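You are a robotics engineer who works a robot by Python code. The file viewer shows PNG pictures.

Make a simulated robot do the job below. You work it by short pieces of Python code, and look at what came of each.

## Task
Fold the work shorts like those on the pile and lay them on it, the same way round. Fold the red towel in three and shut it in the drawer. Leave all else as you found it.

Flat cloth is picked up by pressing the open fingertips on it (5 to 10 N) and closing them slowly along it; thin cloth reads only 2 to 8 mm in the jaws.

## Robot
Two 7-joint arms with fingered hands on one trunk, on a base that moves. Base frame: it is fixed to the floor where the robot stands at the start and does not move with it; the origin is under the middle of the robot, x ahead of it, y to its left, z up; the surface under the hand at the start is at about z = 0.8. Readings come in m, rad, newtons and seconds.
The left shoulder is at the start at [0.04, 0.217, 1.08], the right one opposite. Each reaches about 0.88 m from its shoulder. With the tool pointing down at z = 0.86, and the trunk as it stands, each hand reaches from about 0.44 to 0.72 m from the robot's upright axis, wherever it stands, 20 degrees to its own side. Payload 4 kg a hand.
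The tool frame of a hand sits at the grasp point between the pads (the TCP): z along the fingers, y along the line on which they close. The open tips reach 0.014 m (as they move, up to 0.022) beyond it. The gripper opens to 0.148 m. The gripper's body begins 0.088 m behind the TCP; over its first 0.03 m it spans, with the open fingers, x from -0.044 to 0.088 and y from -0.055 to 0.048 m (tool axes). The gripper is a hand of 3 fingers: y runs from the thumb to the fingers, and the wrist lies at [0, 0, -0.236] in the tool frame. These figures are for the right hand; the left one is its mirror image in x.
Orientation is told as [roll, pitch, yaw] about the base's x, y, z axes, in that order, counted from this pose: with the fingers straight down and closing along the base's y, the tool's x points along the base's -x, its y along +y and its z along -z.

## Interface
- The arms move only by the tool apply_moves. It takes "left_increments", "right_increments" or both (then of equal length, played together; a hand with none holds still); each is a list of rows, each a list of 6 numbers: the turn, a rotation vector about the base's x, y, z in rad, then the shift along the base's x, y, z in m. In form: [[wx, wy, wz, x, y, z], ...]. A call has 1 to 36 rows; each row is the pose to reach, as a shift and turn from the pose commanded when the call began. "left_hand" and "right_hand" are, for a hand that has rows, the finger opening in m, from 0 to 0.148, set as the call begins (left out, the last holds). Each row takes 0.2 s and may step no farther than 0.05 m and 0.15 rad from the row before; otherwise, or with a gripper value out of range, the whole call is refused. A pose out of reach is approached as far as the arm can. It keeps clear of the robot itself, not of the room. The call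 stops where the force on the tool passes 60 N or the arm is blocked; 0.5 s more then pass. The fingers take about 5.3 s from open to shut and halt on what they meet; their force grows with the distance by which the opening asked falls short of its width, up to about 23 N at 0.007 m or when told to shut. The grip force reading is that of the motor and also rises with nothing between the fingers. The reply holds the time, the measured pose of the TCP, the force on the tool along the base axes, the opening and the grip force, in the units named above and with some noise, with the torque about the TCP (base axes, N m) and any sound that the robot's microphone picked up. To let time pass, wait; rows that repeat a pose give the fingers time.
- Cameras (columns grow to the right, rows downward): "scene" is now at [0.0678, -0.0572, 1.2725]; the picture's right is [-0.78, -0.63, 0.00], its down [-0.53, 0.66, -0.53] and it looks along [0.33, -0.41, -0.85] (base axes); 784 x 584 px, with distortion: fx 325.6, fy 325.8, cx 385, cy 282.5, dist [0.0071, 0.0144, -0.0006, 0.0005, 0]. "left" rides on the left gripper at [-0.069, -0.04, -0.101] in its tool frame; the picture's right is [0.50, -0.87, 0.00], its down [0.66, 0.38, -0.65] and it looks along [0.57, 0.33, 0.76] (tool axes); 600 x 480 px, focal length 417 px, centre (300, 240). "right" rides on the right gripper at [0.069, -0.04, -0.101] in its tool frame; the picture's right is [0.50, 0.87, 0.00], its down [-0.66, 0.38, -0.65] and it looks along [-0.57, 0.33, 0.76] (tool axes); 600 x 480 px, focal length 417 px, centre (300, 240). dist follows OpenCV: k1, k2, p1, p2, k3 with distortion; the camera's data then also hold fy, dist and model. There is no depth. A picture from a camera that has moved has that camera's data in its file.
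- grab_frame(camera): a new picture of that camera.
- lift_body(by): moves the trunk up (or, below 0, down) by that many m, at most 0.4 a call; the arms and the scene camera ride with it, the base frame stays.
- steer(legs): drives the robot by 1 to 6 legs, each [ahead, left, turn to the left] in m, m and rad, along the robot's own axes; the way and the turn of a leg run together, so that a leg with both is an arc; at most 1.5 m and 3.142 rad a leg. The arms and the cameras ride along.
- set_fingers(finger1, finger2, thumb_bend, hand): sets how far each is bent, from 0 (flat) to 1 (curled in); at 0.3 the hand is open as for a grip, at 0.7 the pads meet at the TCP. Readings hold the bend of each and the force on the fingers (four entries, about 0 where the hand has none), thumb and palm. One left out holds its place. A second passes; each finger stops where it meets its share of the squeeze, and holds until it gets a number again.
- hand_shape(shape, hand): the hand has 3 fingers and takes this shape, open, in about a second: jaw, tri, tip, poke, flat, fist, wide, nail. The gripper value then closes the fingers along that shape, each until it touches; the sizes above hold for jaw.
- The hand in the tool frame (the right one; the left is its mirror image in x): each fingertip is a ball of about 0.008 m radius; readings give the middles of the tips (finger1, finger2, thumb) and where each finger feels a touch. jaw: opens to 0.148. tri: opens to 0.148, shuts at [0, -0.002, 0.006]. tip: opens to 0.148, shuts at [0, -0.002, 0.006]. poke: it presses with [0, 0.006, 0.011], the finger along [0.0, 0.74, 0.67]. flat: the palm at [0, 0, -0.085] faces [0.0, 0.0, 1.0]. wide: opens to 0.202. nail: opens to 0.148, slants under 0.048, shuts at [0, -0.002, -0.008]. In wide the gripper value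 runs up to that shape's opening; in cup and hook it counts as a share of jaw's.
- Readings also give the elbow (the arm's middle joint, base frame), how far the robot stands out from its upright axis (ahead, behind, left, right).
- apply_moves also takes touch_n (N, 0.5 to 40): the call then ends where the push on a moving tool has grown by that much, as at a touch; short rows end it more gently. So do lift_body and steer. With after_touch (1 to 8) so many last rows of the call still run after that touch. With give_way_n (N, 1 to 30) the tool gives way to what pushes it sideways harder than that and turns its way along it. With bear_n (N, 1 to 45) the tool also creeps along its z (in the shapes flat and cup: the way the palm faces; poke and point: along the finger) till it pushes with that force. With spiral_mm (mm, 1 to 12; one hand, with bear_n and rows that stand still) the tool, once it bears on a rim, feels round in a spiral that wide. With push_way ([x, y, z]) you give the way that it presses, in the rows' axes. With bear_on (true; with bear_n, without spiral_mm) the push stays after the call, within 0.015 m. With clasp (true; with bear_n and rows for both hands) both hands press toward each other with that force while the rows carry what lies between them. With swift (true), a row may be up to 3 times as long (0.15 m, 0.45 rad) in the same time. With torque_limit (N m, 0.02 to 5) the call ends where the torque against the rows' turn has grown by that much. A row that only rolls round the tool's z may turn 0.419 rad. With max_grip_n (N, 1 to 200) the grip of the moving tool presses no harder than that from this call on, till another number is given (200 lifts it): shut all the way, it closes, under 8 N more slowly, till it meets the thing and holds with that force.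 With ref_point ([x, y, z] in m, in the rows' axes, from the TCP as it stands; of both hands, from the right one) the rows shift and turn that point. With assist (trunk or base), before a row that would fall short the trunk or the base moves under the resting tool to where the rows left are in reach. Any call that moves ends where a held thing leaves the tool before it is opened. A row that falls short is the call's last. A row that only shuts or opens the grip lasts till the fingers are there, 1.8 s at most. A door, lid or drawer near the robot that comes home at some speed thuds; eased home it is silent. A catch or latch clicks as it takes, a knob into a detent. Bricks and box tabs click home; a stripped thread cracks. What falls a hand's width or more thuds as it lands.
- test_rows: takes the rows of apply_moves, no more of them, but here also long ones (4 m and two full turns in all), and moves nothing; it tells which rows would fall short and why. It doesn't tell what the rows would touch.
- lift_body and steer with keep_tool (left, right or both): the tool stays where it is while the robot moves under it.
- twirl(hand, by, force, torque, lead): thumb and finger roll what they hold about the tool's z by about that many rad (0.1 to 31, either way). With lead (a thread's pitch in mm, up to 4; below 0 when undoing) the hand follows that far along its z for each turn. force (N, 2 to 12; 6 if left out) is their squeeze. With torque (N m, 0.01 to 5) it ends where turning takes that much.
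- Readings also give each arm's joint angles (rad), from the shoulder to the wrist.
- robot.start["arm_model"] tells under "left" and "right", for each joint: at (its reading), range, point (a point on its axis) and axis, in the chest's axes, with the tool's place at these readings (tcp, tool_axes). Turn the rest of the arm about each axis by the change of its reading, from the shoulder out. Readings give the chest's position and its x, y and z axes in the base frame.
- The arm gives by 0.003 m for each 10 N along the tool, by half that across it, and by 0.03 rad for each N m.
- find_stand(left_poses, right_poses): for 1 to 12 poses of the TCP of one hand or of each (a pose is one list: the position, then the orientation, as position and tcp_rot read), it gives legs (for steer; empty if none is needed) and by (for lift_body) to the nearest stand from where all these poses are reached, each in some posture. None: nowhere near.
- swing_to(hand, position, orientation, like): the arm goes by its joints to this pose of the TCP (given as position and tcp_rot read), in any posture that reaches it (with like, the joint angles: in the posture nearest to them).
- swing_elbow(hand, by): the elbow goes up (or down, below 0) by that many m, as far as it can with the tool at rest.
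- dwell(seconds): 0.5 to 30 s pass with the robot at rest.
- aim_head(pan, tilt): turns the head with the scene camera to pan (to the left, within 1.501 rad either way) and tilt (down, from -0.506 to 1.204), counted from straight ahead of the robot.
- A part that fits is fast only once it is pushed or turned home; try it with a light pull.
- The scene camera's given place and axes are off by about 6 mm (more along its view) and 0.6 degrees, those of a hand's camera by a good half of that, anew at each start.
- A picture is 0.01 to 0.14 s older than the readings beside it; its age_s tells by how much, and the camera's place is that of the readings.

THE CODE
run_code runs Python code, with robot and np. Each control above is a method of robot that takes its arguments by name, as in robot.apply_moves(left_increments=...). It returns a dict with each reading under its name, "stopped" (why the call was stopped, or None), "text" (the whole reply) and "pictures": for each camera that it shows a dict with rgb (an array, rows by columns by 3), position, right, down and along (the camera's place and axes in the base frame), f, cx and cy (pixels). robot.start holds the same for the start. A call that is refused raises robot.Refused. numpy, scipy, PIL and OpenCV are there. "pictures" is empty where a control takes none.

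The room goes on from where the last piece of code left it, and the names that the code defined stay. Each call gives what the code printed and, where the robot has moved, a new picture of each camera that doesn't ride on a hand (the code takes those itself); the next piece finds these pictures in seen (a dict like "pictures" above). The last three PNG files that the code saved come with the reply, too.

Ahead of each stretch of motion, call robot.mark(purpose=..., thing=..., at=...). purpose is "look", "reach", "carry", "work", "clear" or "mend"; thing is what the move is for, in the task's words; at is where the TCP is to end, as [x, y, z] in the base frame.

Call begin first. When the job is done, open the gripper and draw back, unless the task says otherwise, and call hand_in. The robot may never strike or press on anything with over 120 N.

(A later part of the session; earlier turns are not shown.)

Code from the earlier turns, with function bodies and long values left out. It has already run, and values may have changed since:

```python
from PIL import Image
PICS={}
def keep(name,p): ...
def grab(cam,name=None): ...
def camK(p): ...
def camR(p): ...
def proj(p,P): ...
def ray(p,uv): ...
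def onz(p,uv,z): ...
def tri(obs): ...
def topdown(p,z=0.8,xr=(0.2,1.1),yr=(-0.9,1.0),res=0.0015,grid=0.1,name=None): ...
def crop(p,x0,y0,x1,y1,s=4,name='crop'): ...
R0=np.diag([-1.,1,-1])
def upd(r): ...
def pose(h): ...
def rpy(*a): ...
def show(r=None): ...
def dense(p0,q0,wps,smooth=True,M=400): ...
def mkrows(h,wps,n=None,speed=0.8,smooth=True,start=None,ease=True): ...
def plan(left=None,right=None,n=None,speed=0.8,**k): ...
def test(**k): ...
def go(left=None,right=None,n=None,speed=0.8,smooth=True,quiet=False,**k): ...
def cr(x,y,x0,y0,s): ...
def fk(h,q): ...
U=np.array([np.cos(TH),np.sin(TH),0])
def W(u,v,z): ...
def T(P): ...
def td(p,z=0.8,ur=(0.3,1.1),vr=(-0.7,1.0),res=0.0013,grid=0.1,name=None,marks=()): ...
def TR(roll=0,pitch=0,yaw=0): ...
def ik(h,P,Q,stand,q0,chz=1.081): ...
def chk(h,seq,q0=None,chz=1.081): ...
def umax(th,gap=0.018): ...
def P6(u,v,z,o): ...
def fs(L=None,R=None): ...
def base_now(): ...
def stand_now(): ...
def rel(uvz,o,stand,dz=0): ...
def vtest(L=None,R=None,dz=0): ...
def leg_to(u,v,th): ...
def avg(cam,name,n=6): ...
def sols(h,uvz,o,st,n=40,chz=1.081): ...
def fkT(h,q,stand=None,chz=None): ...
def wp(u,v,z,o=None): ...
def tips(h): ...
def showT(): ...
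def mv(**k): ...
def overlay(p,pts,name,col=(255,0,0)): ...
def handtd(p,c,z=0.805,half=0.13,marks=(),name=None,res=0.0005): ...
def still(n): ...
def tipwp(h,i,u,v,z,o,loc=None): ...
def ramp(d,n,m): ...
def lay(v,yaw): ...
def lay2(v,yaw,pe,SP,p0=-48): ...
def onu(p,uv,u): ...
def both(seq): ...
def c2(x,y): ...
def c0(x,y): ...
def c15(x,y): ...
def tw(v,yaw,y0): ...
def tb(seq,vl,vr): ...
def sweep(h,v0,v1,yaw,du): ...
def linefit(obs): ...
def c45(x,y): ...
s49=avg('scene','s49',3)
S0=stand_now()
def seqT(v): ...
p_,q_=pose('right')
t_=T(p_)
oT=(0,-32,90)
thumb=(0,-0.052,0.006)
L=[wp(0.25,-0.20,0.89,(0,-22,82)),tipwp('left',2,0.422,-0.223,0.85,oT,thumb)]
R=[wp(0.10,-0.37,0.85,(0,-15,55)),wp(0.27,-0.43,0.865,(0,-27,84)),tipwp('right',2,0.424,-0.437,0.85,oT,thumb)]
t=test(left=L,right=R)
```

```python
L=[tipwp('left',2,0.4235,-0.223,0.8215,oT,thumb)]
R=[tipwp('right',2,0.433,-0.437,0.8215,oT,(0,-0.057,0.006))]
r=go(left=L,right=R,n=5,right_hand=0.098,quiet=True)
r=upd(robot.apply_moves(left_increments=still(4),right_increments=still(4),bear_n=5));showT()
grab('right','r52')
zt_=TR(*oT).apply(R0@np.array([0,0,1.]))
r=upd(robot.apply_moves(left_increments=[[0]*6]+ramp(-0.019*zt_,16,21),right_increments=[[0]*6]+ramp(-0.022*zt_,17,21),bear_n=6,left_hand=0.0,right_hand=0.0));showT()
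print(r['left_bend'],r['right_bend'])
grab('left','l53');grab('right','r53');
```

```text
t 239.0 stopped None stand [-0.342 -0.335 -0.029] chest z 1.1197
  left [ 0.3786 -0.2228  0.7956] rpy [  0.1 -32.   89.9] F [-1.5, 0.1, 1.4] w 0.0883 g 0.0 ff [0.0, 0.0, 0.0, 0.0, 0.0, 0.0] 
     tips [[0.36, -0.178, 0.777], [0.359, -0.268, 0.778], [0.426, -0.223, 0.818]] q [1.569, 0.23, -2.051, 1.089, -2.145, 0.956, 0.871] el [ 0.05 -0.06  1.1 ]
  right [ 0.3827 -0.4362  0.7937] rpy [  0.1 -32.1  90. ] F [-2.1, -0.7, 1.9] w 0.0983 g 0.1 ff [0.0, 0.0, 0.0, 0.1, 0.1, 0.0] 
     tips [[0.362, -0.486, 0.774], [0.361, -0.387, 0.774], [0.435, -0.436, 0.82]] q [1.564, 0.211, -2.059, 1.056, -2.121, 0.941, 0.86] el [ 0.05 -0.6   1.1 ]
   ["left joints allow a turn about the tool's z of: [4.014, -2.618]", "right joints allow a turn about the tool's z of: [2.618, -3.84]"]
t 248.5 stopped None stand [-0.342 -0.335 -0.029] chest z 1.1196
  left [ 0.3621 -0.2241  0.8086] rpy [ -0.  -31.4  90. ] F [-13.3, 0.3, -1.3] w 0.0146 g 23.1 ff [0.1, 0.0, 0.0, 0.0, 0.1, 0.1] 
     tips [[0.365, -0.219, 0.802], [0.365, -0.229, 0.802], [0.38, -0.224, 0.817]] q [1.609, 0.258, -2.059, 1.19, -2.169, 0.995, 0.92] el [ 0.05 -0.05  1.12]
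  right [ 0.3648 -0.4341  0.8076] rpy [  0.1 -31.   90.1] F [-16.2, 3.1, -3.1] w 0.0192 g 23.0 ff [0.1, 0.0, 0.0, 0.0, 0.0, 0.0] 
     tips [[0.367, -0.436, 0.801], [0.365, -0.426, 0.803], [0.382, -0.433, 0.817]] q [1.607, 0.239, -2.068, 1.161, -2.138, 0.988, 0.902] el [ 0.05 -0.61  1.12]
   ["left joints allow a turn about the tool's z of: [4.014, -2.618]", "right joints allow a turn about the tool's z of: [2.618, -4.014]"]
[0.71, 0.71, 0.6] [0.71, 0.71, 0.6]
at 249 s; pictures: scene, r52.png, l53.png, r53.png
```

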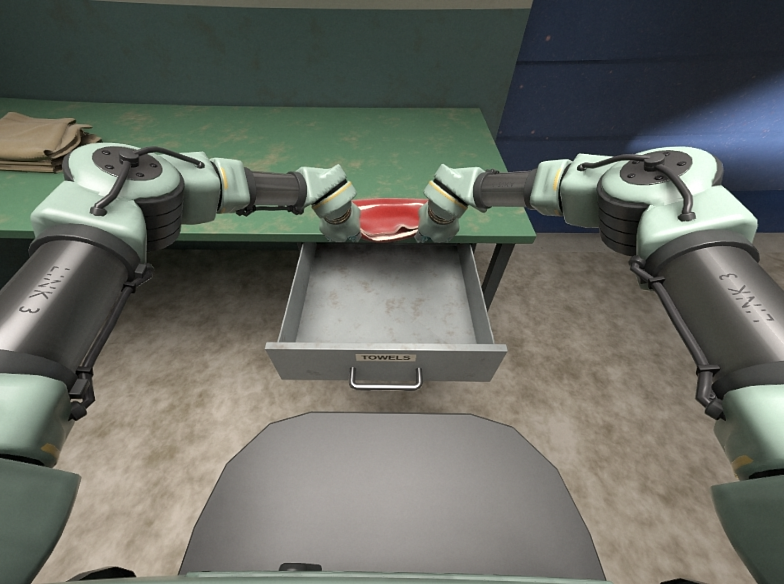

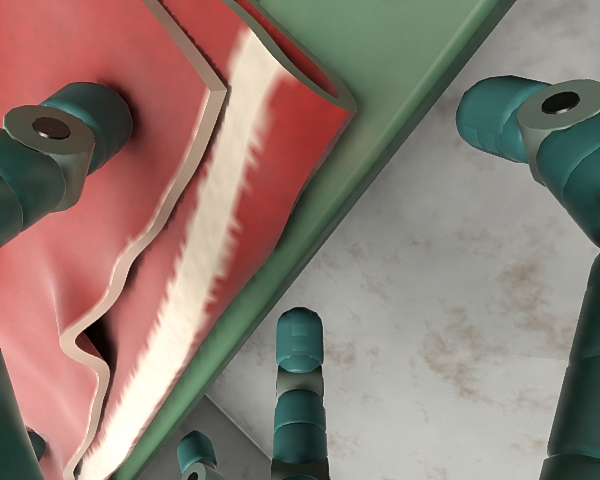

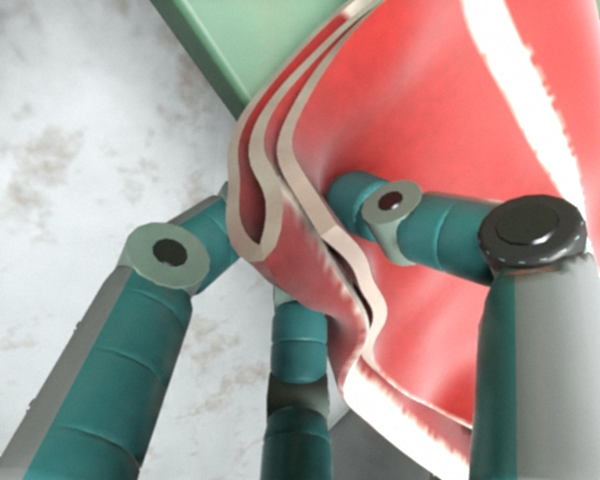

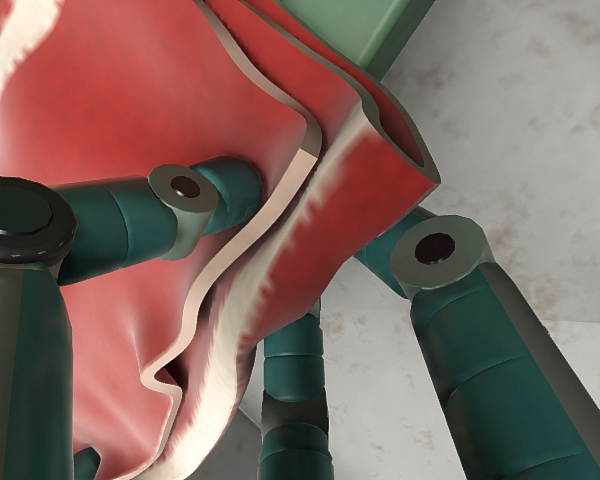

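```python
robot.mark(purpose='carry',thing='red towel, into the drawer',at=list(W(0.225,-0.437,0.68)))
vL,vR=-0.222,-0.438
def bt(seq): return dict(left=[wp(u,vL,z,(0,p,90)) for u,z,p in seq],right=[wp(u+0.003,vR,z,(0,p,90)) for u,z,p in seq])
k=bt([(0.352,0.825,-32),(0.352,0.88,-33),(0.345,0.94,-33),(0.31,0.945,-31),(0.30,0.90,-30)])
t=test(**k)
if 'every row is in reach' in t:
    r=mv(**k,n=14)
    grab('left','l54');grab('right','r54')
    s54=avg('scene','s54',2);crop(s54,265,155,525,385,s=4,name='c54');
```

```text
every row is in reach
left fingertips at the last pose, as now bent (base frame): [[0.288, -0.243, 0.896], [0.287, -0.253, 0.896], [0.302, -0.25, 0.912]]
right fingertips at the last pose, as now bent (base frame): [[0.27, -0.469, 0.896], [0.269, -0.46, 0.899], [0.285, -0.469, 0.913]]
t 251.9 stopped None stand [-0.342 -0.335 -0.029] chest z 1.1184
  left [ 0.3067 -0.2212  0.9026] rpy [ -0.1 -31.1  89.8] F [-0.8, -1.7, 0.1] w 0.0149 g 23.1 ff [0.0, 0.0, 0.0, 0.1, 0.0, 0.1] 
     tips [[0.312, -0.217, 0.898], [0.311, -0.227, 0.897], [0.326, -0.221, 0.912]] q [1.847, 0.377, -2.065, 1.566, -2.183, 1.166, 1.019] el [ 0.03 -0.01  1.2 ]
  right [ 0.3104 -0.4399  0.9036] rpy [ -0.1 -31.2  90. ] F [-1.7, 1.1, 0.9] w 0.0205 g 23.2 ff [0.0, 0.0, 0.1, 0.0, 0.1, 0.0] 
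     tips [[0.316, -0.442, 0.899], [0.313, -0.433, 0.901], [0.329, -0.439, 0.914]] q [1.855, 0.363, -2.079, 1.55, -2.169, 1.152, 1.025] el [ 0.03 -0.65  1.2 ]
   ["left joints allow a turn about the tool's z of: [4.189, -2.443]", "right joints allow a turn about the tool's z of: [2.443, -4.189]"]
at 254 s; pictures: scene, l54.png, r54.png, c54.png
```

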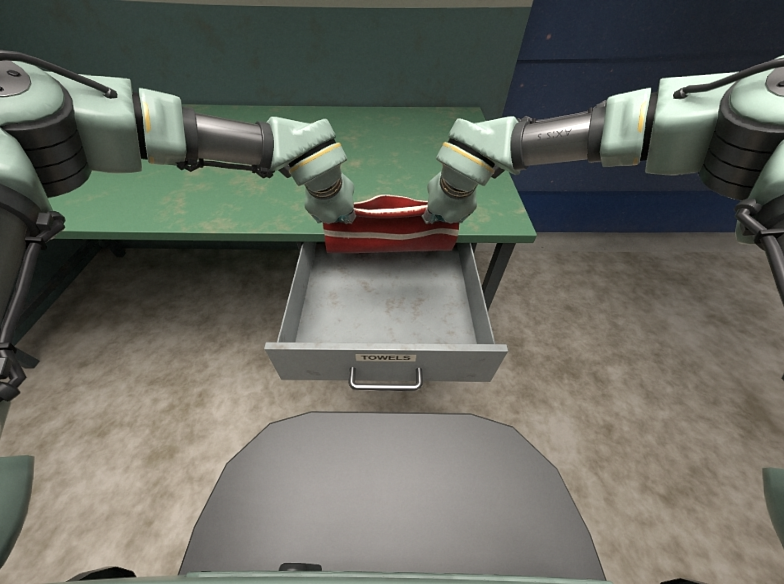

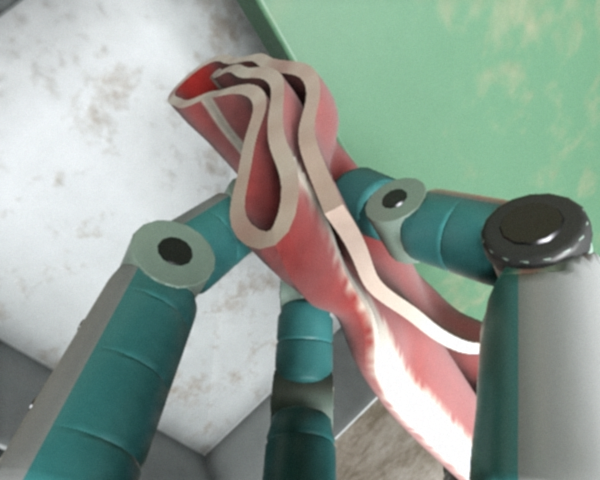

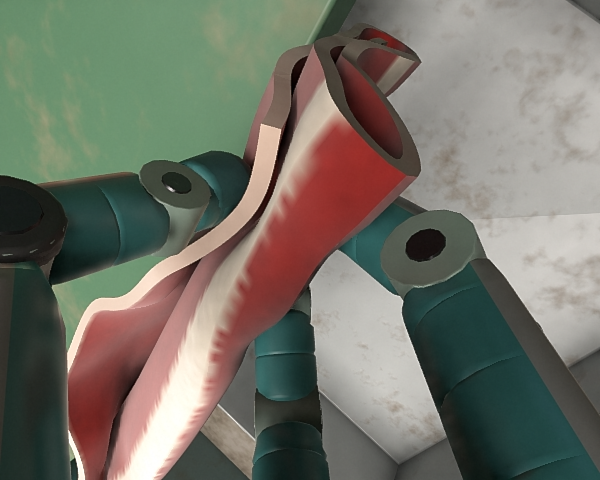

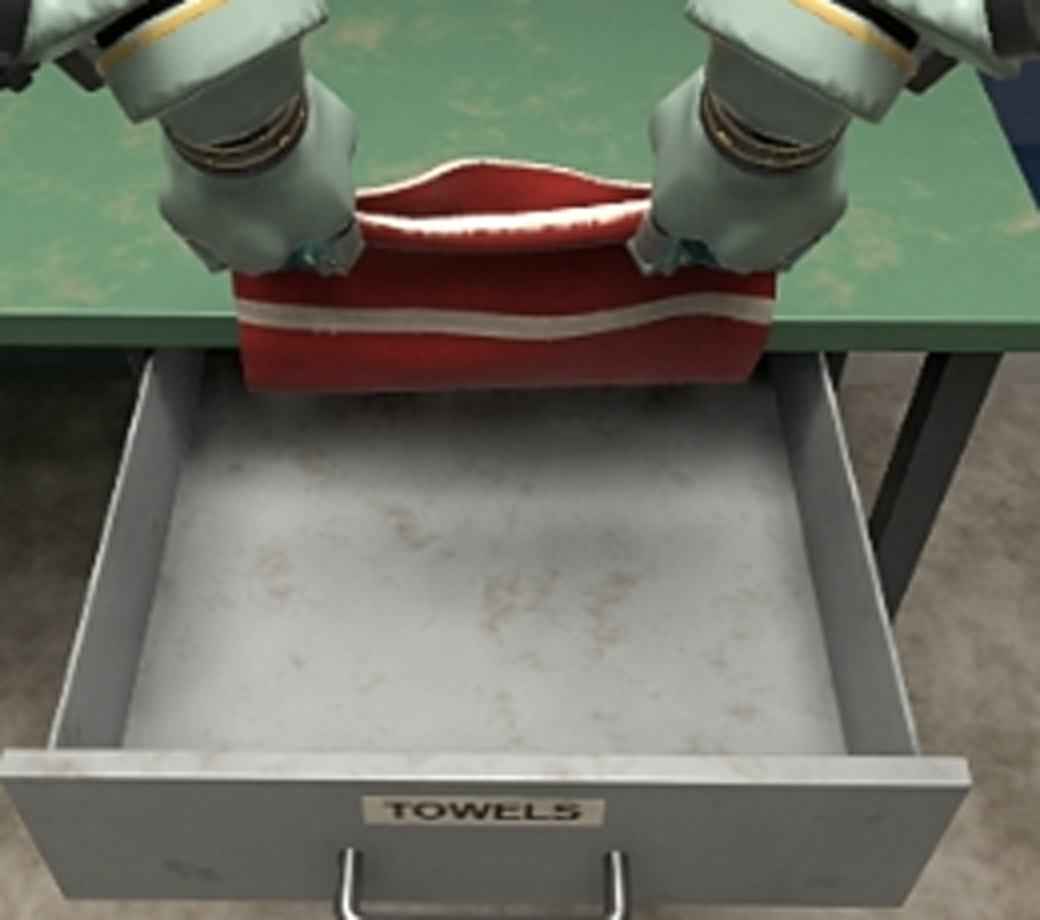

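```python
k=bt([(0.307,0.82,-30),(0.307,0.778,-30),(0.285,0.752,-29),(0.25,0.72,-27),(0.224,0.692,-25),(0.214,0.682,-24)])
t=test(**k)
if 'every row is in reach' in t:
    r=mv(**k,n=16)
    grab('left','l55');grab('right','r55')
    s55=avg('scene','s55',2);crop(s55,265,195,525,385,s=4,name='c55');
```

```text
every row is in reach
left fingertips at the last pose, as now bent (base frame): [[0.197, -0.237, 0.676], [0.197, -0.246, 0.676], [0.212, -0.242, 0.689]]
right fingertips at the last pose, as now bent (base frame): [[0.179, -0.459, 0.677], [0.179, -0.45, 0.68], [0.196, -0.458, 0.69]]
t 257.5 stopped None stand [-0.342 -0.335 -0.029] chest z 1.1169
  left [ 0.2139 -0.2214  0.6821] rpy [  0.2 -23.7  90.1] F [-0.7, -0.9, 0.3] w 0.0143 g 23.0 ff [0.0, 0.0, 0.0, 0.1, 0.0, 0.0] 
     tips [[0.218, -0.217, 0.676], [0.218, -0.227, 0.676], [0.233, -0.221, 0.69]] q [1.459, 0.363, -2.15, 1.627, -2.545, 1.096, 1.354] el [ 0.04 -0.01  1.06]
  right [ 0.2161 -0.4385  0.6817] rpy [  0.3 -23.6  89.9] F [-0.9, 0.2, 1.5] w 0.0205 g 22.7 ff [0.1, 0.1, 0.0, 0.0, 0.1, 0.0] 
     tips [[0.221, -0.44, 0.676], [0.219, -0.431, 0.679], [0.236, -0.438, 0.689]] q [1.464, 0.353, -2.161, 1.614, -2.529, 1.073, 1.363] el [ 0.04 -0.65  1.06]
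   ["left joints allow a turn about the tool's z of: [4.712, -2.094]", "right joints allow a turn about the tool's z of: [2.094, -4.712]"]
at 258 s; pictures: scene, l55.png, r55.png, c55.png
```

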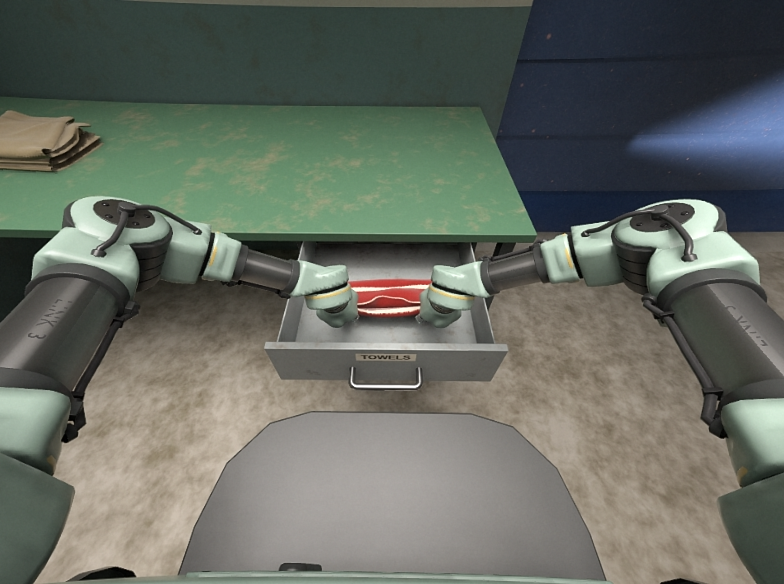

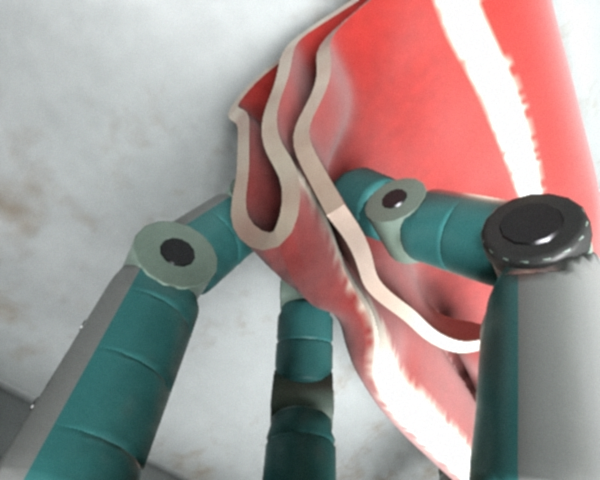

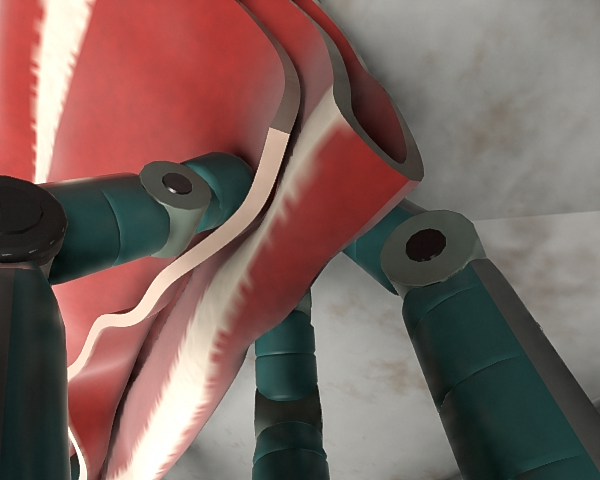

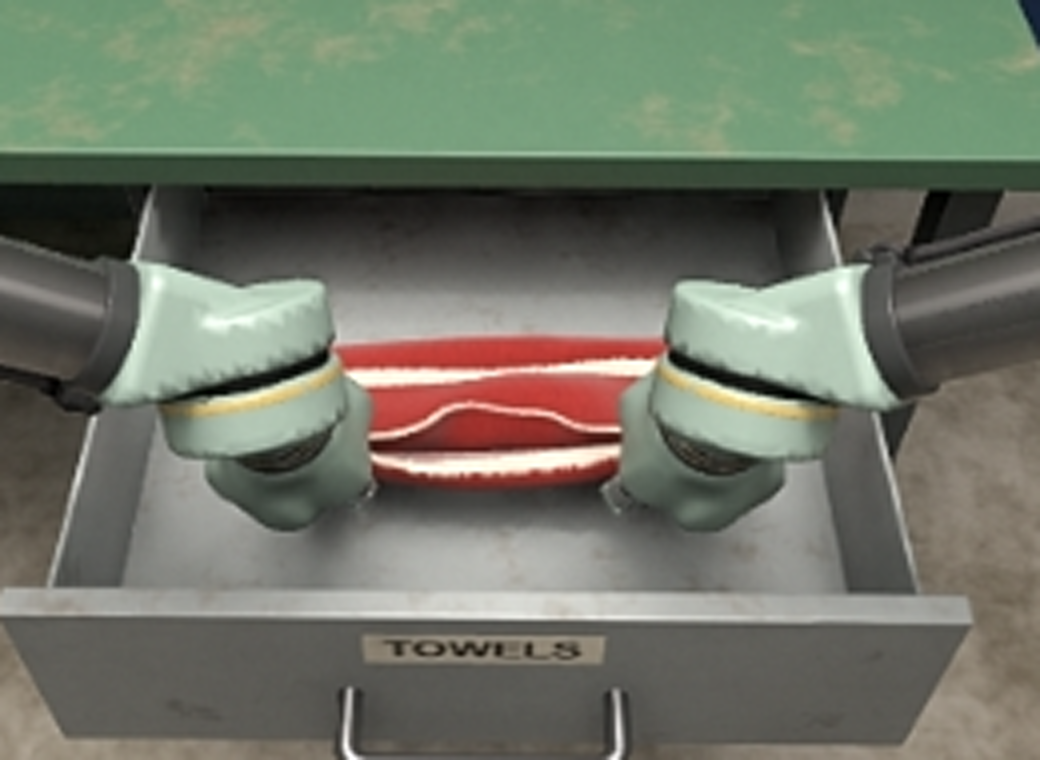

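```python
r=go(**bt([(0.203,0.679,-23)]),n=2,quiet=True)
robot.mark(purpose='clear',thing='red towel',at=list(W(0.17,-0.47,0.85)))
k=bt([(0.2,0.68,-22),(0.176,0.683,-16)])
r=mv(**k,n=9,left_hand=0.055,right_hand=0.055)
grab('left','l56');grab('right','r56')
s56=avg('scene','s56',2);crop(s56,265,195,525,385,s=4,name='c56');
```

```text
t 260.9 stopped None stand [-0.342 -0.335 -0.029] chest z 1.1182
  left [ 0.1766 -0.2214  0.6832] rpy [ -0.4 -16.1  90. ] F [-0.4, -0.2, 0.2] w 0.0554 g 0.1 ff [0.0, 0.0, 0.0, 0.1, 0.0, 0.1] 
     tips [[0.161, -0.189, 0.673], [0.16, -0.252, 0.673], [0.212, -0.222, 0.687]] q [1.487, 0.379, -2.157, 1.684, -2.389, 1.098, 1.286] el [ 0.04 -0.    1.07]
  right [ 0.1789 -0.4381  0.6832] rpy [ -0.2 -16.1  89.9] F [-0.9, -0.1, 1.3] w 0.0545 g 0.0 ff [0.0, 0.1, 0.1, 0.0, 0.1, 0.0] 
     tips [[0.163, -0.469, 0.673], [0.163, -0.407, 0.672], [0.215, -0.438, 0.687]] q [1.497, 0.354, -2.175, 1.669, -2.37, 1.094, 1.3] el [ 0.04 -0.65  1.08]
   ["left joints allow a turn about the tool's z of: [4.538, -2.269]", "right joints allow a turn about the tool's z of: [2.269, -4.538]"]
at 261 s; pictures: scene, l56.png, r56.png, c56.png
```

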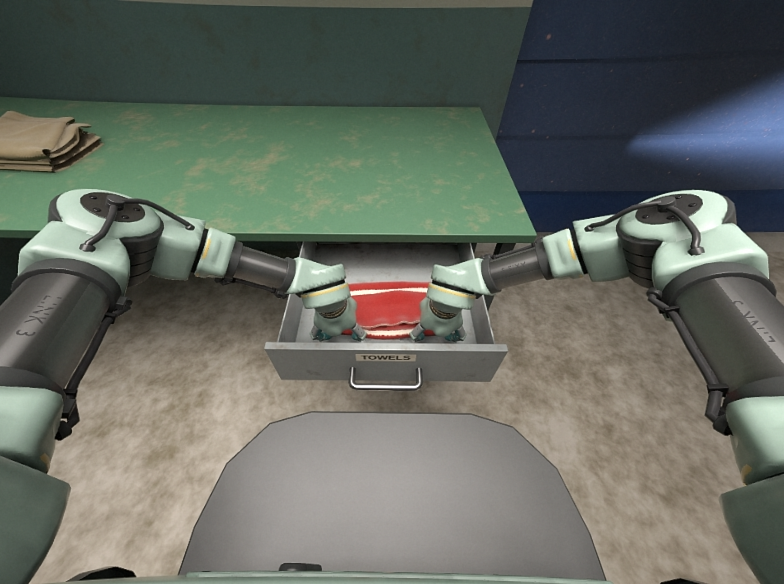

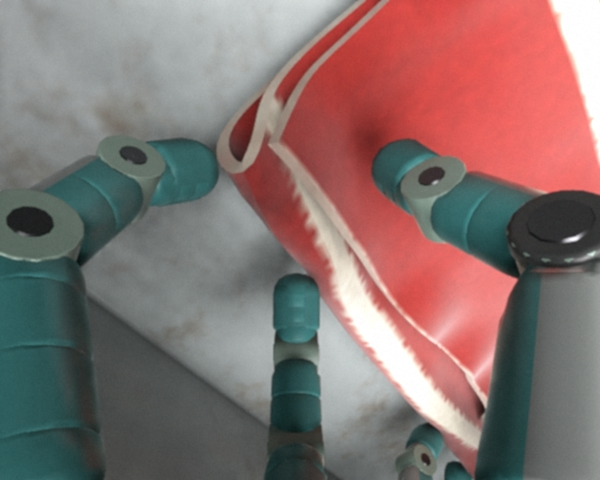

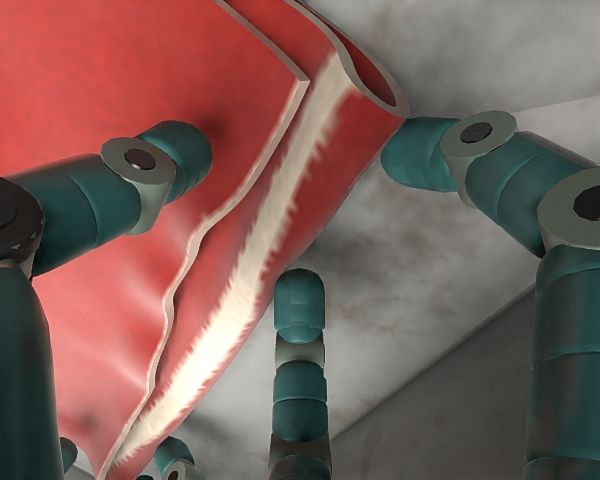

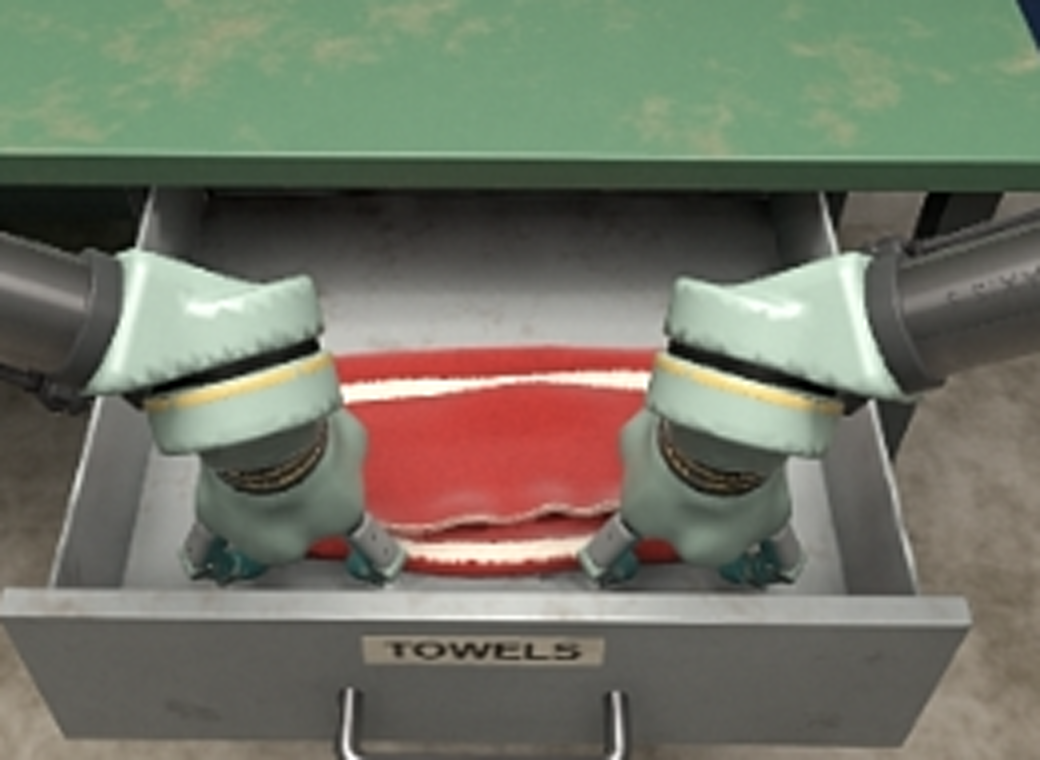

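```python
L=[wp(0.162,vL,0.685,(0,-10,90)),wp(0.158,vL,0.72,(0,-6,90)),wp(0.155,-0.20,0.81,(0,-4,85)),wp(0.12,-0.11,0.90,(0,0,70))]
R=[wp(0.163,vR,0.685,(0,-10,90)),wp(0.159,vR,0.72,(0,-6,90)),wp(0.155,-0.455,0.80,(0,-5,80)),wp(0.10,-0.49,0.85,(0,-8,55))]
t=test(left=L,right=R)
if 'every row is in reach' in t:
    r=mv(left=L,right=R,n=11)
    s57=avg('scene','s57',5);crop(s57,285,245,505,365,s=6,name='c57')
    td(s57,0.668,vr=(-0.6,-0.08),ur=(0.05,0.45),res=0.0005,grid=0.05,name='td57');
```

```text
every row is in reach
left fingertips at the last pose, as now bent (base frame): [[0.106, -0.085, 0.895], [0.079, -0.141, 0.894], [0.141, -0.136, 0.894]]
right fingertips at the last pose, as now bent (base frame): [[0.021, -0.509, 0.84], [0.061, -0.462, 0.845], [0.082, -0.52, 0.848]]
t 263.9 stopped None stand [-0.342 -0.335 -0.029] chest z 1.1196
  left [ 0.1189 -0.1108  0.8999] rpy [ 0.3  0.2 69.7] F [-0.6, -0.2, 0.0] w 0.0543 g 0.0 ff [0.0, 0.0, 0.0, 0.1, 0.1, 0.1] 
     tips [[0.113, -0.075, 0.894], [0.091, -0.133, 0.894], [0.153, -0.124, 0.894]] q [2.009, 0.705, -2.15, 1.911, -1.749, 1.433, 0.298] el [-0.03  0.1   1.23]
  right [ 0.0997 -0.4896  0.8505] rpy [ 0.2 -7.9 55.2] F [-0.3, 0.4, 1.2] w 0.0545 g 0.1 ff [0.0, 0.1, 0.1, 0.0, 0.0, 0.1] 
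     tips [[0.068, -0.505, 0.84], [0.103, -0.454, 0.845], [0.13, -0.51, 0.849]] q [1.826, 0.632, -2.037, 2.101, -2.091, 1.391, 1.688] el [-0.   -0.74  1.18]
   ["left joints allow a turn about the tool's z of: [3.316, -2.793]", "right joints allow a turn about the tool's z of: [1.92, -4.887]"]
at 264 s; pictures: scene, c57.png, td57.png
```

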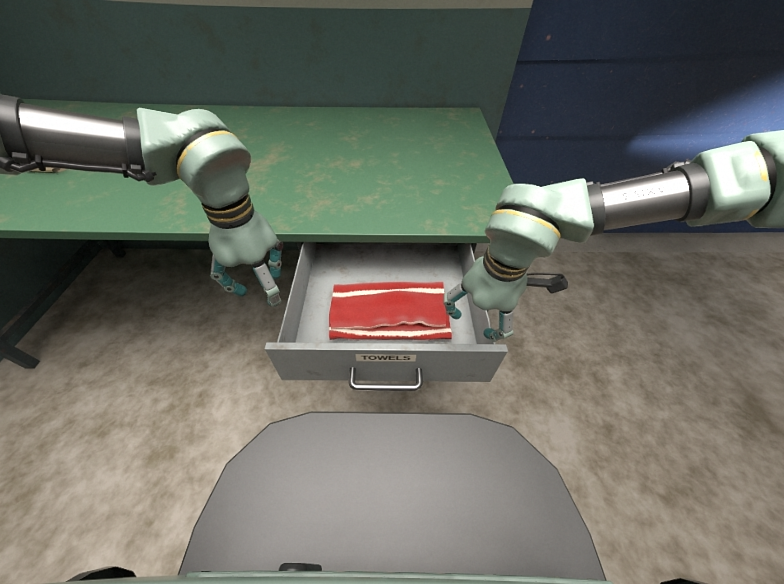

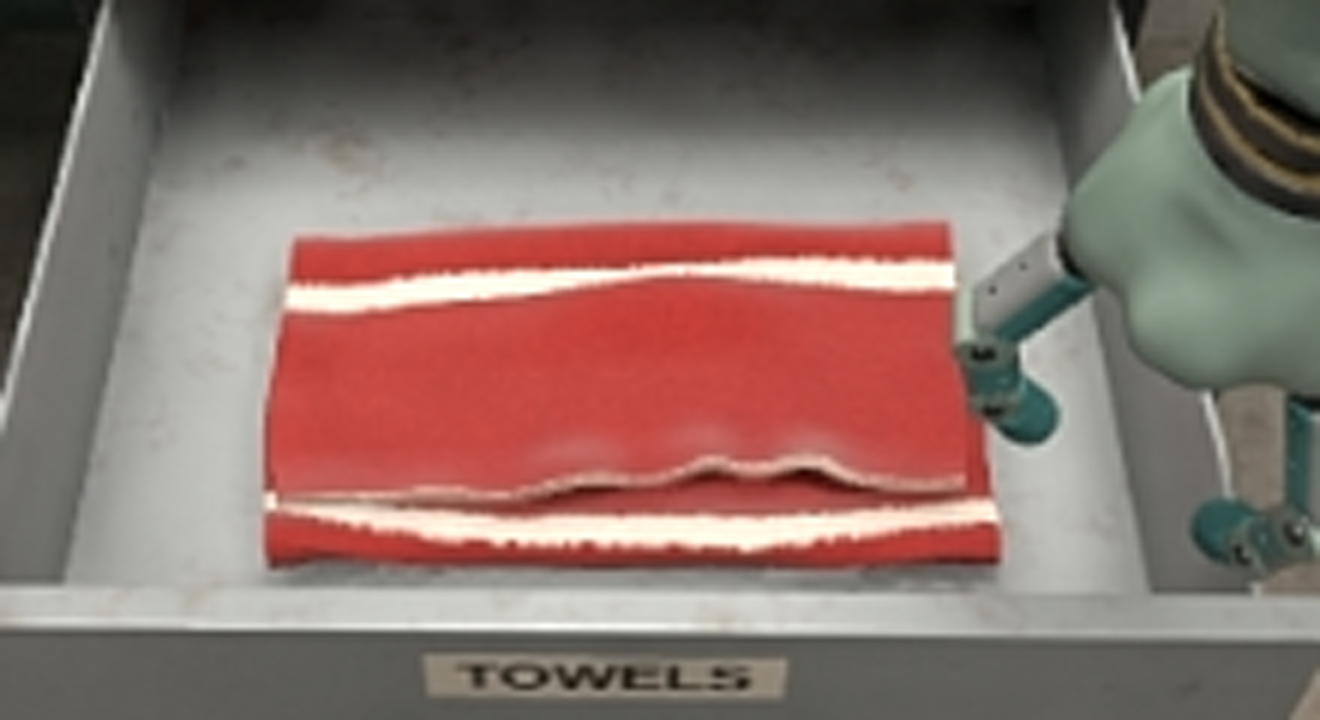

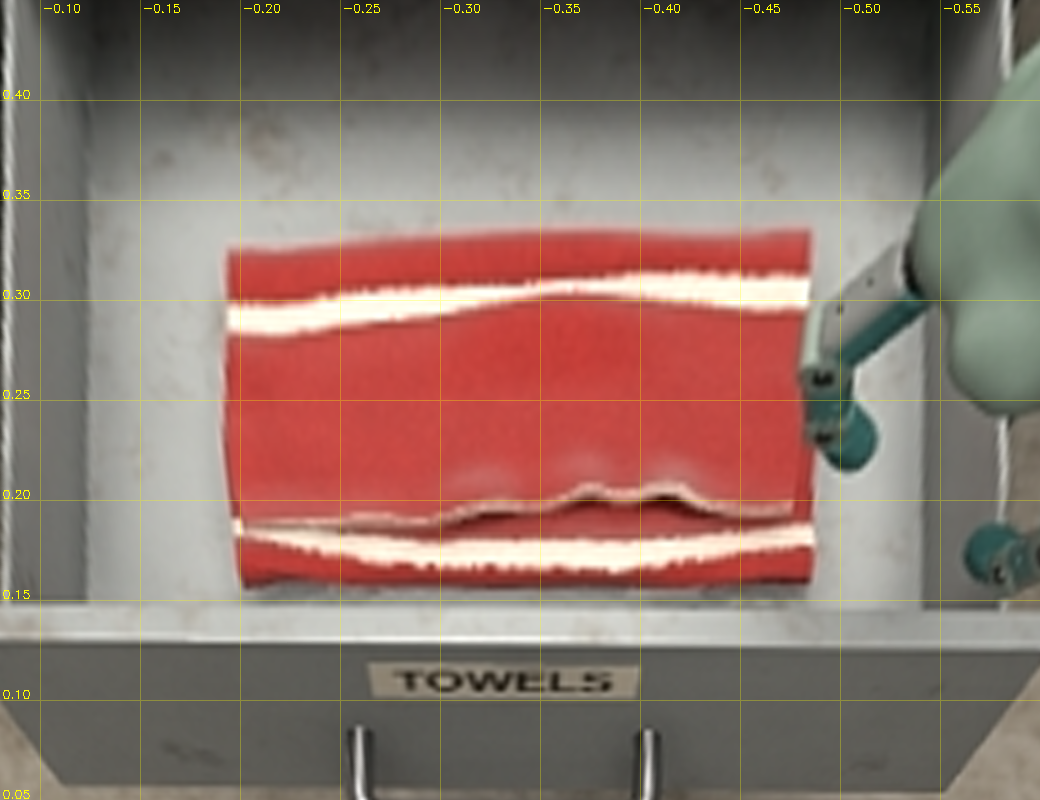

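```python
print('bar now',T(onz(s57,[(386,387.3)],0.695)).round(3), 'before',T(onz(s49,[cr(475,872,265,195,5)],0.695)).round(3))
robot.mark(purpose='reach',thing='drawer handle',at=list(W(0.043,-0.329,0.69)))
o=(0,-12,30)
R=[wp(0.045,-0.37,0.815,(0,-11,38)),wp(0.040,-0.33,0.765,o),wp(0.0425,-0.329,0.72,o)]
t=test(right=R+[wp(0.043,-0.329,0.69,o)])
if 'every row is in reach' in t:
    r=mv(right=R,right_hand=0.04)
    p=grab('right','r58');overlay(p,[(0.040,v,0.695) for v in np.arange(-0.39,-0.26,0.01)],'o58');
```

```text
bar now [[ 0.029 -0.333  0.695]] before [[ 0.068 -0.278  0.695]]
every row is in reach
right fingertips at the last pose, as now bent (base frame): [[-0.021, -0.328, 0.676], [0.034, -0.302, 0.687], [0.028, -0.365, 0.687]]
t 265.8 stopped None stand [-0.342 -0.335 -0.029] chest z 1.1192
  left [ 0.1192 -0.1101  0.8998] rpy [ 0.3  0.3 69.8] F [-0.3, 0.0, 0.2] w 0.0543 g 0.1 ff [0.0, 0.0, 0.0, 0.0, 0.1, 0.1] 
     tips [[0.113, -0.074, 0.893], [0.091, -0.133, 0.894], [0.153, -0.123, 0.893]] q [2.007, 0.707, -2.145, 1.909, -1.752, 1.44, 0.297] el [-0.03  0.1   1.23]
  right [ 0.0422 -0.3287  0.7194] rpy [ -0.1 -11.9  29.7] F [-0.1, -0.4, 1.0] w 0.0402 g 0.0 ff [0.1, 0.0, 0.0, 0.1, 0.0, 0.0] 
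     tips [[0.017, -0.328, 0.708], [0.058, -0.304, 0.717], [0.057, -0.352, 0.717]] q [1.447, 0.157, -2.025, 1.988, -2.541, 1.518, 2.599] el [ 0.05 -0.58  1.06]
   ["right joints allow a turn about the tool's z of: [0.698, -6.283]"]
at 266 s; pictures: scene, r58.png, o58.png
```

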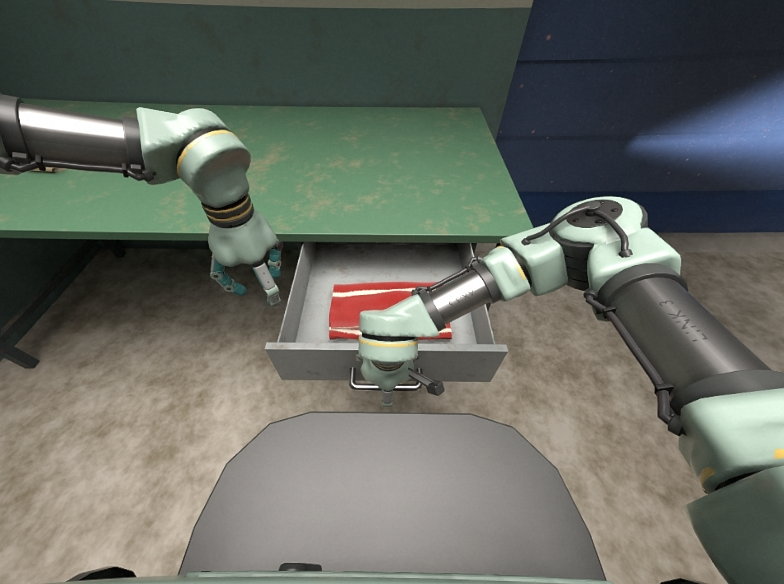

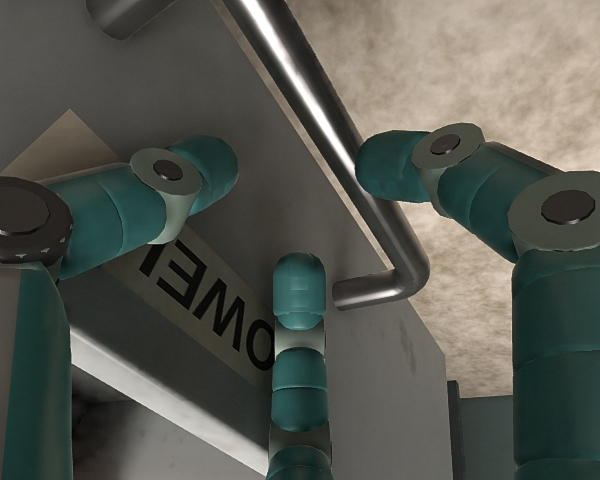

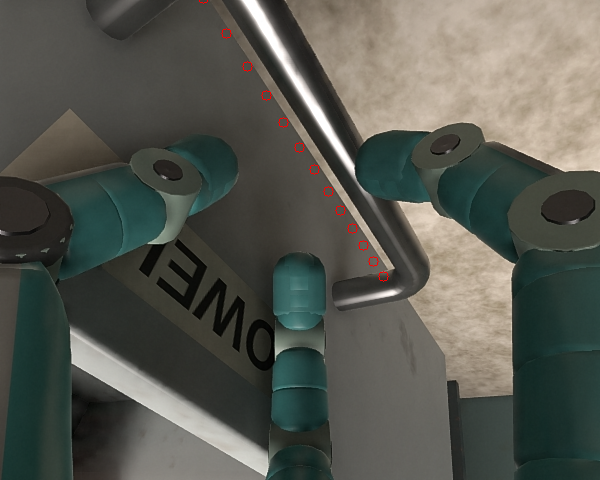

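```python
p=grab('right','r59')
s=grab('scene','s59')
showT()
```

```text
t 265.8 stopped None stand [-0.342 -0.335 -0.029] chest z 1.1192
  left [ 0.1192 -0.1101  0.8998] rpy [ 0.3  0.3 69.8] F [-0.3, 0.0, 0.2] w 0.0543 g 0.1 ff [0.0, 0.0, 0.0, 0.0, 0.1, 0.1] 
     tips [[0.113, -0.074, 0.893], [0.091, -0.133, 0.894], [0.153, -0.123, 0.893]] q [2.007, 0.707, -2.145, 1.909, -1.752, 1.44, 0.297] el [-0.03  0.1   1.23]
  right [ 0.0422 -0.3287  0.7194] rpy [ -0.1 -11.9  29.7] F [-0.1, -0.4, 1.0] w 0.0402 g 0.0 ff [0.1, 0.0, 0.0, 0.1, 0.0, 0.0] 
     tips [[0.017, -0.328, 0.708], [0.058, -0.304, 0.717], [0.057, -0.352, 0.717]] q [1.447, 0.157, -2.025, 1.988, -2.541, 1.518, 2.599] el [ 0.05 -0.58  1.06]
   ["right joints allow a turn about the tool's z of: [0.698, -6.283]"]
at 266 s; pictures: r59.png, s59.png
```

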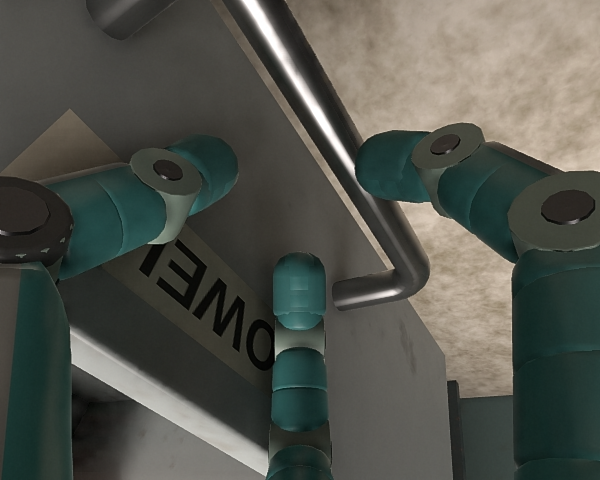

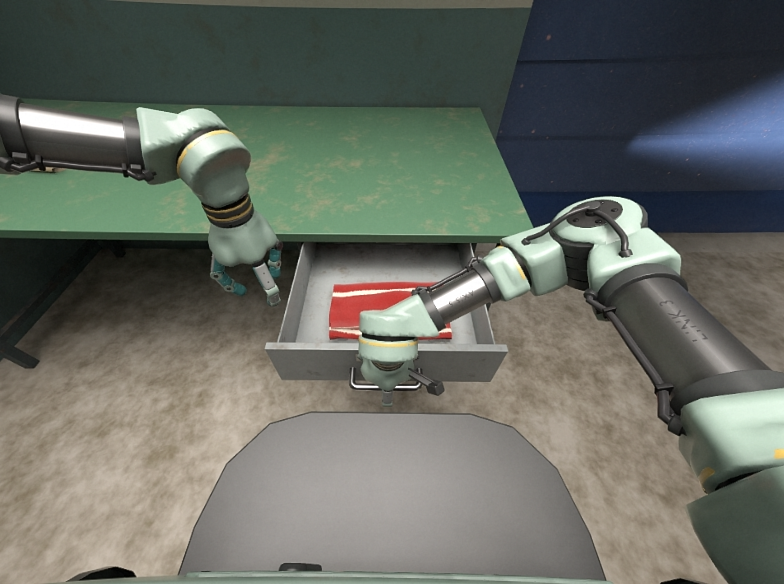

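```python
p=PICS['r59']
for z in (0.690,0.695,0.70):
    print(z,[T(x).round(4).tolist() for x in onz(p,[(265,20),(300,78),(335,140),(400,250)],z)])
print(T(p['position']))
s=PICS['s59']
for z in (0.690,0.695,0.70):
    print(z,[T(x).round(4).tolist() for x in onz(s,[(356,387),(415,387)],z)])
im=overlay(p,[(u,v,0.695) for u in (0.031,) for v in np.arange(-0.40,-0.255,0.01)],'o59')
```

```text
0.69 [[0.0303, -0.377, 0.69], [0.0299, -0.3585, 0.69], [0.0302, -0.3351, 0.69], [0.0298, -0.2778, 0.69]]
0.695 [[0.0283, -0.3778, 0.695], [0.0279, -0.3601, 0.695], [0.0282, -0.3377, 0.695], [0.0278, -0.2828, 0.695]]
0.7 [[0.0262, -0.3787, 0.7], [0.0259, -0.3618, 0.7], [0.0261, -0.3403, 0.7], [0.0257, -0.2878, 0.7]]
[-0.01819018 -0.39717829  0.8091    ]
0.69 [[0.0313, -0.2723, 0.69], [0.0316, -0.3914, 0.69]]
0.695 [[0.0291, -0.2728, 0.695], [0.0294, -0.3909, 0.695]]
0.7 [[0.027, -0.2733, 0.7], [0.0273, -0.3904, 0.7]]
at 266 s; pictures: o59.png
```

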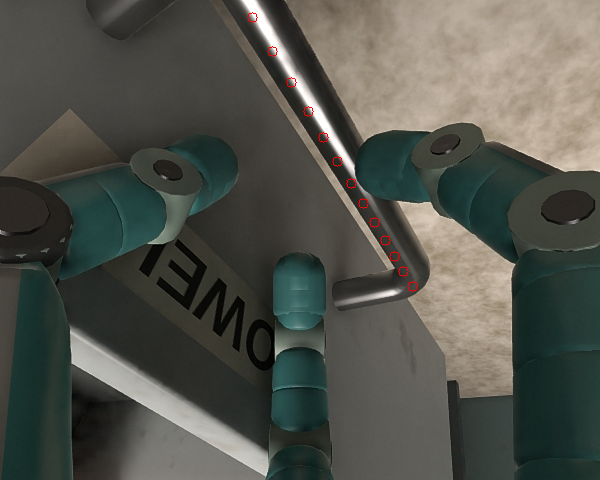

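```python
robot.mark(purpose='reach',thing='drawer handle',at=list(W(0.032,-0.329,0.690)))
r=mv(right=[wp(0.033,-0.329,0.712,(0,-12,30)),wp(0.032,-0.329,0.690,(0,-12,30))],n=6,touch_n=6)
p=grab('right','r60')
```

```text
t 267.9 stopped None stand [-0.342 -0.335 -0.029] chest z 1.1188
  left [ 0.1194 -0.11    0.8998] rpy [ 0.3  0.3 69.8] F [-0.3, 0.0, 0.1] w 0.0543 g 0.0 ff [0.0, 0.1, 0.0, 0.1, 0.0, 0.0] 
     tips [[0.113, -0.074, 0.893], [0.091, -0.133, 0.894], [0.153, -0.123, 0.893]] q [2.007, 0.707, -2.145, 1.909, -1.752, 1.442, 0.297] el [-0.03  0.1   1.23]
  right [ 0.0321 -0.3289  0.6906] rpy [  0.  -12.3  30.1] F [1.7, 0.6, -0.3] w 0.0402 g 0.0 ff [0.1, 0.3, 0.1, 0.0, 0.5, 0.1] 
     tips [[0.007, -0.329, 0.679], [0.047, -0.305, 0.688], [0.047, -0.352, 0.689]] q [1.396, 0.138, -2.077, 1.97, -2.606, 1.492, 2.644] el [ 0.05 -0.57  1.04]
   ["right joints allow a turn about the tool's z of: [0.698, -6.283]"]
at 268 s; pictures: scene, r60.png
```

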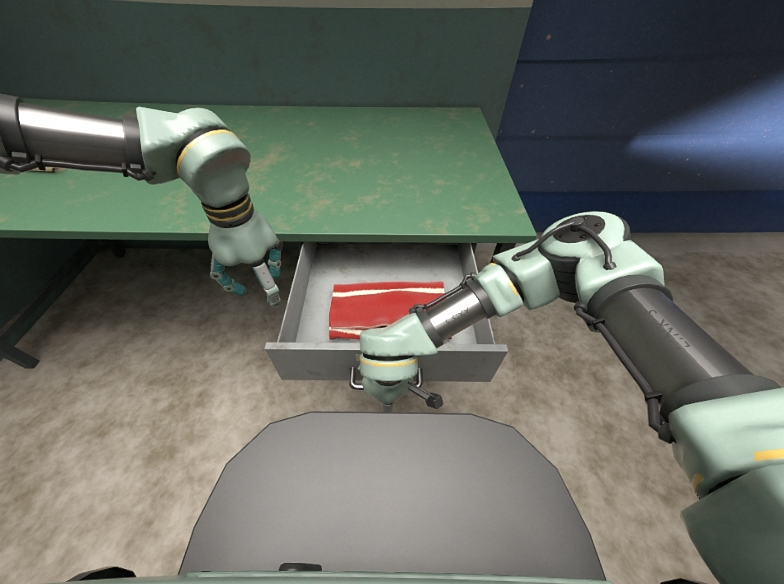

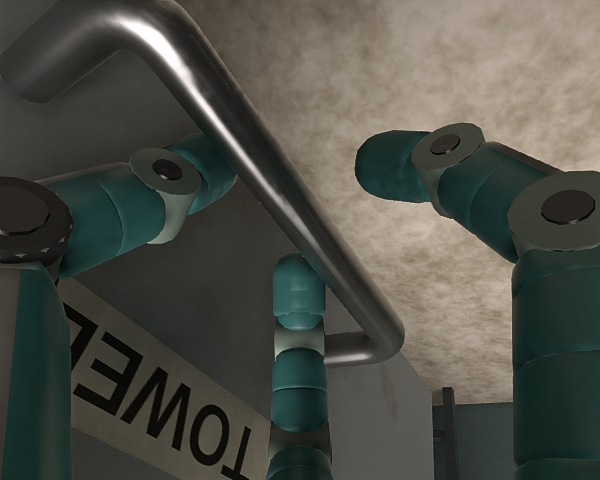

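```python
r=upd(robot.apply_moves(right_increments=ramp(-0.003*U,6,9),right_hand=0.0));showT()
p=grab('right','r61')
t=test(right=[wp(0.17,-0.329,0.690,(0,-16,30)),wp(0.336,-0.329,0.690,(0,-20,30))],n=20)
```

```text
t 270.3 stopped None stand [-0.342 -0.335 -0.029] chest z 1.1187
  left [ 0.1198 -0.1101  0.8996] rpy [ 0.3  0.3 69.8] F [-0.3, 0.1, 0.0] w 0.0543 g 0.0 ff [0.0, 0.1, 0.1, 0.1, 0.0, 0.0] 
     tips [[0.114, -0.074, 0.893], [0.092, -0.133, 0.894], [0.153, -0.123, 0.893]] q [2.009, 0.707, -2.145, 1.911, -1.752, 1.442, 0.297] el [-0.04  0.1   1.23]
  right [ 0.031  -0.3308  0.6859] rpy [ -0.1 -12.2  30.1] F [3.9, -0.3, -5.7] w 0.0041 g 22.5 ff [19.1, 0.1, 0.0, 0.1, 0.0, 0.0] 
     tips [[0.018, -0.33, 0.677], [0.033, -0.326, 0.682], [0.035, -0.336, 0.683]] q [1.389, 0.138, -2.084, 1.969, -2.618, 1.492, 2.649] el [ 0.05 -0.57  1.04]
   ["right joints allow a turn about the tool's z of: [0.698, -6.283]"]
every row is in reach
right fingertips at the last pose, as now bent (base frame): [[0.291, -0.355, 0.685], [0.306, -0.353, 0.691], [0.306, -0.363, 0.691]]
at 270 s; pictures: scene, r61.png
```

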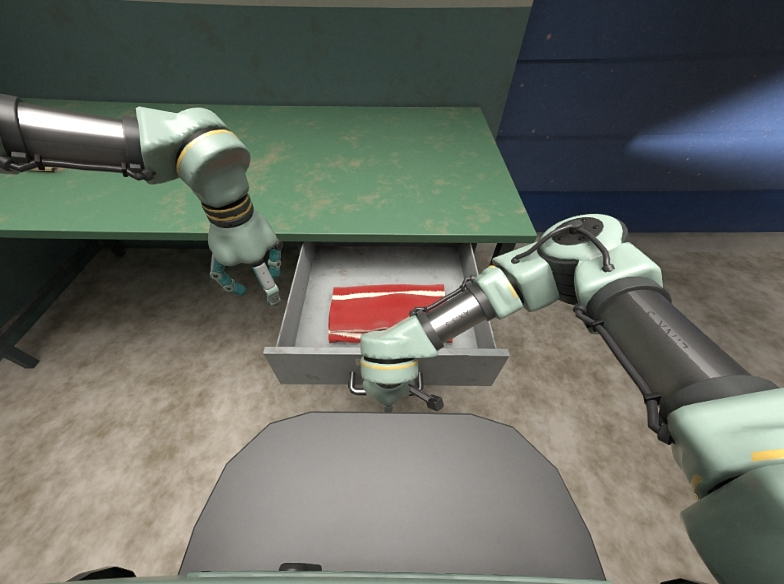

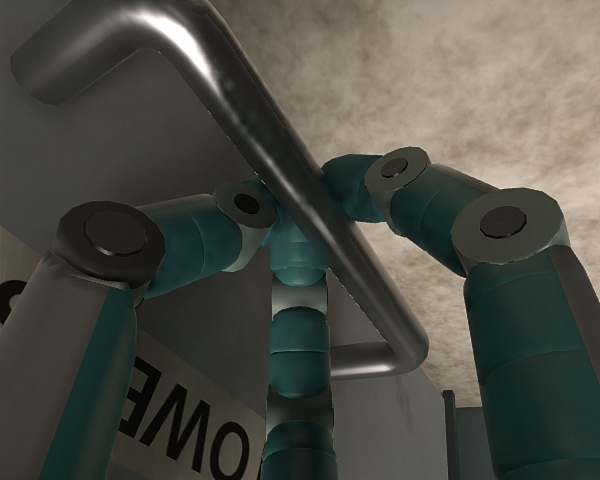

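```python
robot.mark(purpose='work',thing='drawer',at=list(W(0.333,-0.330,0.688)))
r=mv(right=[wp(0.17,-0.330,0.688,(0,-16,30)),wp(0.313,-0.330,0.688,(0,-20,30))],n=18,give_way_n=8)
p=grab('right','r62')
```

```text
t 274.5 stopped None stand [-0.342 -0.335 -0.029] chest z 1.1187
  left [ 0.1197 -0.11    0.8995] rpy [ 0.3  0.3 69.8] F [-0.4, 0.4, 0.2] w 0.0543 g 0.2 ff [0.1, 0.1, 0.0, 0.0, 0.0, 0.0] 
     tips [[0.113, -0.074, 0.893], [0.092, -0.133, 0.894], [0.153, -0.123, 0.893]] q [2.009, 0.707, -2.145, 1.911, -1.752, 1.442, 0.298] el [-0.04  0.1   1.23]
  right [ 0.3085 -0.3293  0.6827] rpy [ -0.2 -18.6  29.8] F [-4.6, -0.5, -4.5] w 0.0027 g 22.8 ff [17.8, 0.0, 0.0, 0.0, 0.0, 0.0] 
     tips [[0.299, -0.33, 0.675], [0.309, -0.324, 0.679], [0.312, -0.333, 0.679]] q [1.306, -0.044, -1.88, 0.777, -2.168, 1.152, 1.742] el [ 0.04 -0.5   1.01]
   ["right joints allow a turn about the tool's z of: [1.571, -4.712]"]
at 275 s; pictures: scene, r62.png
```

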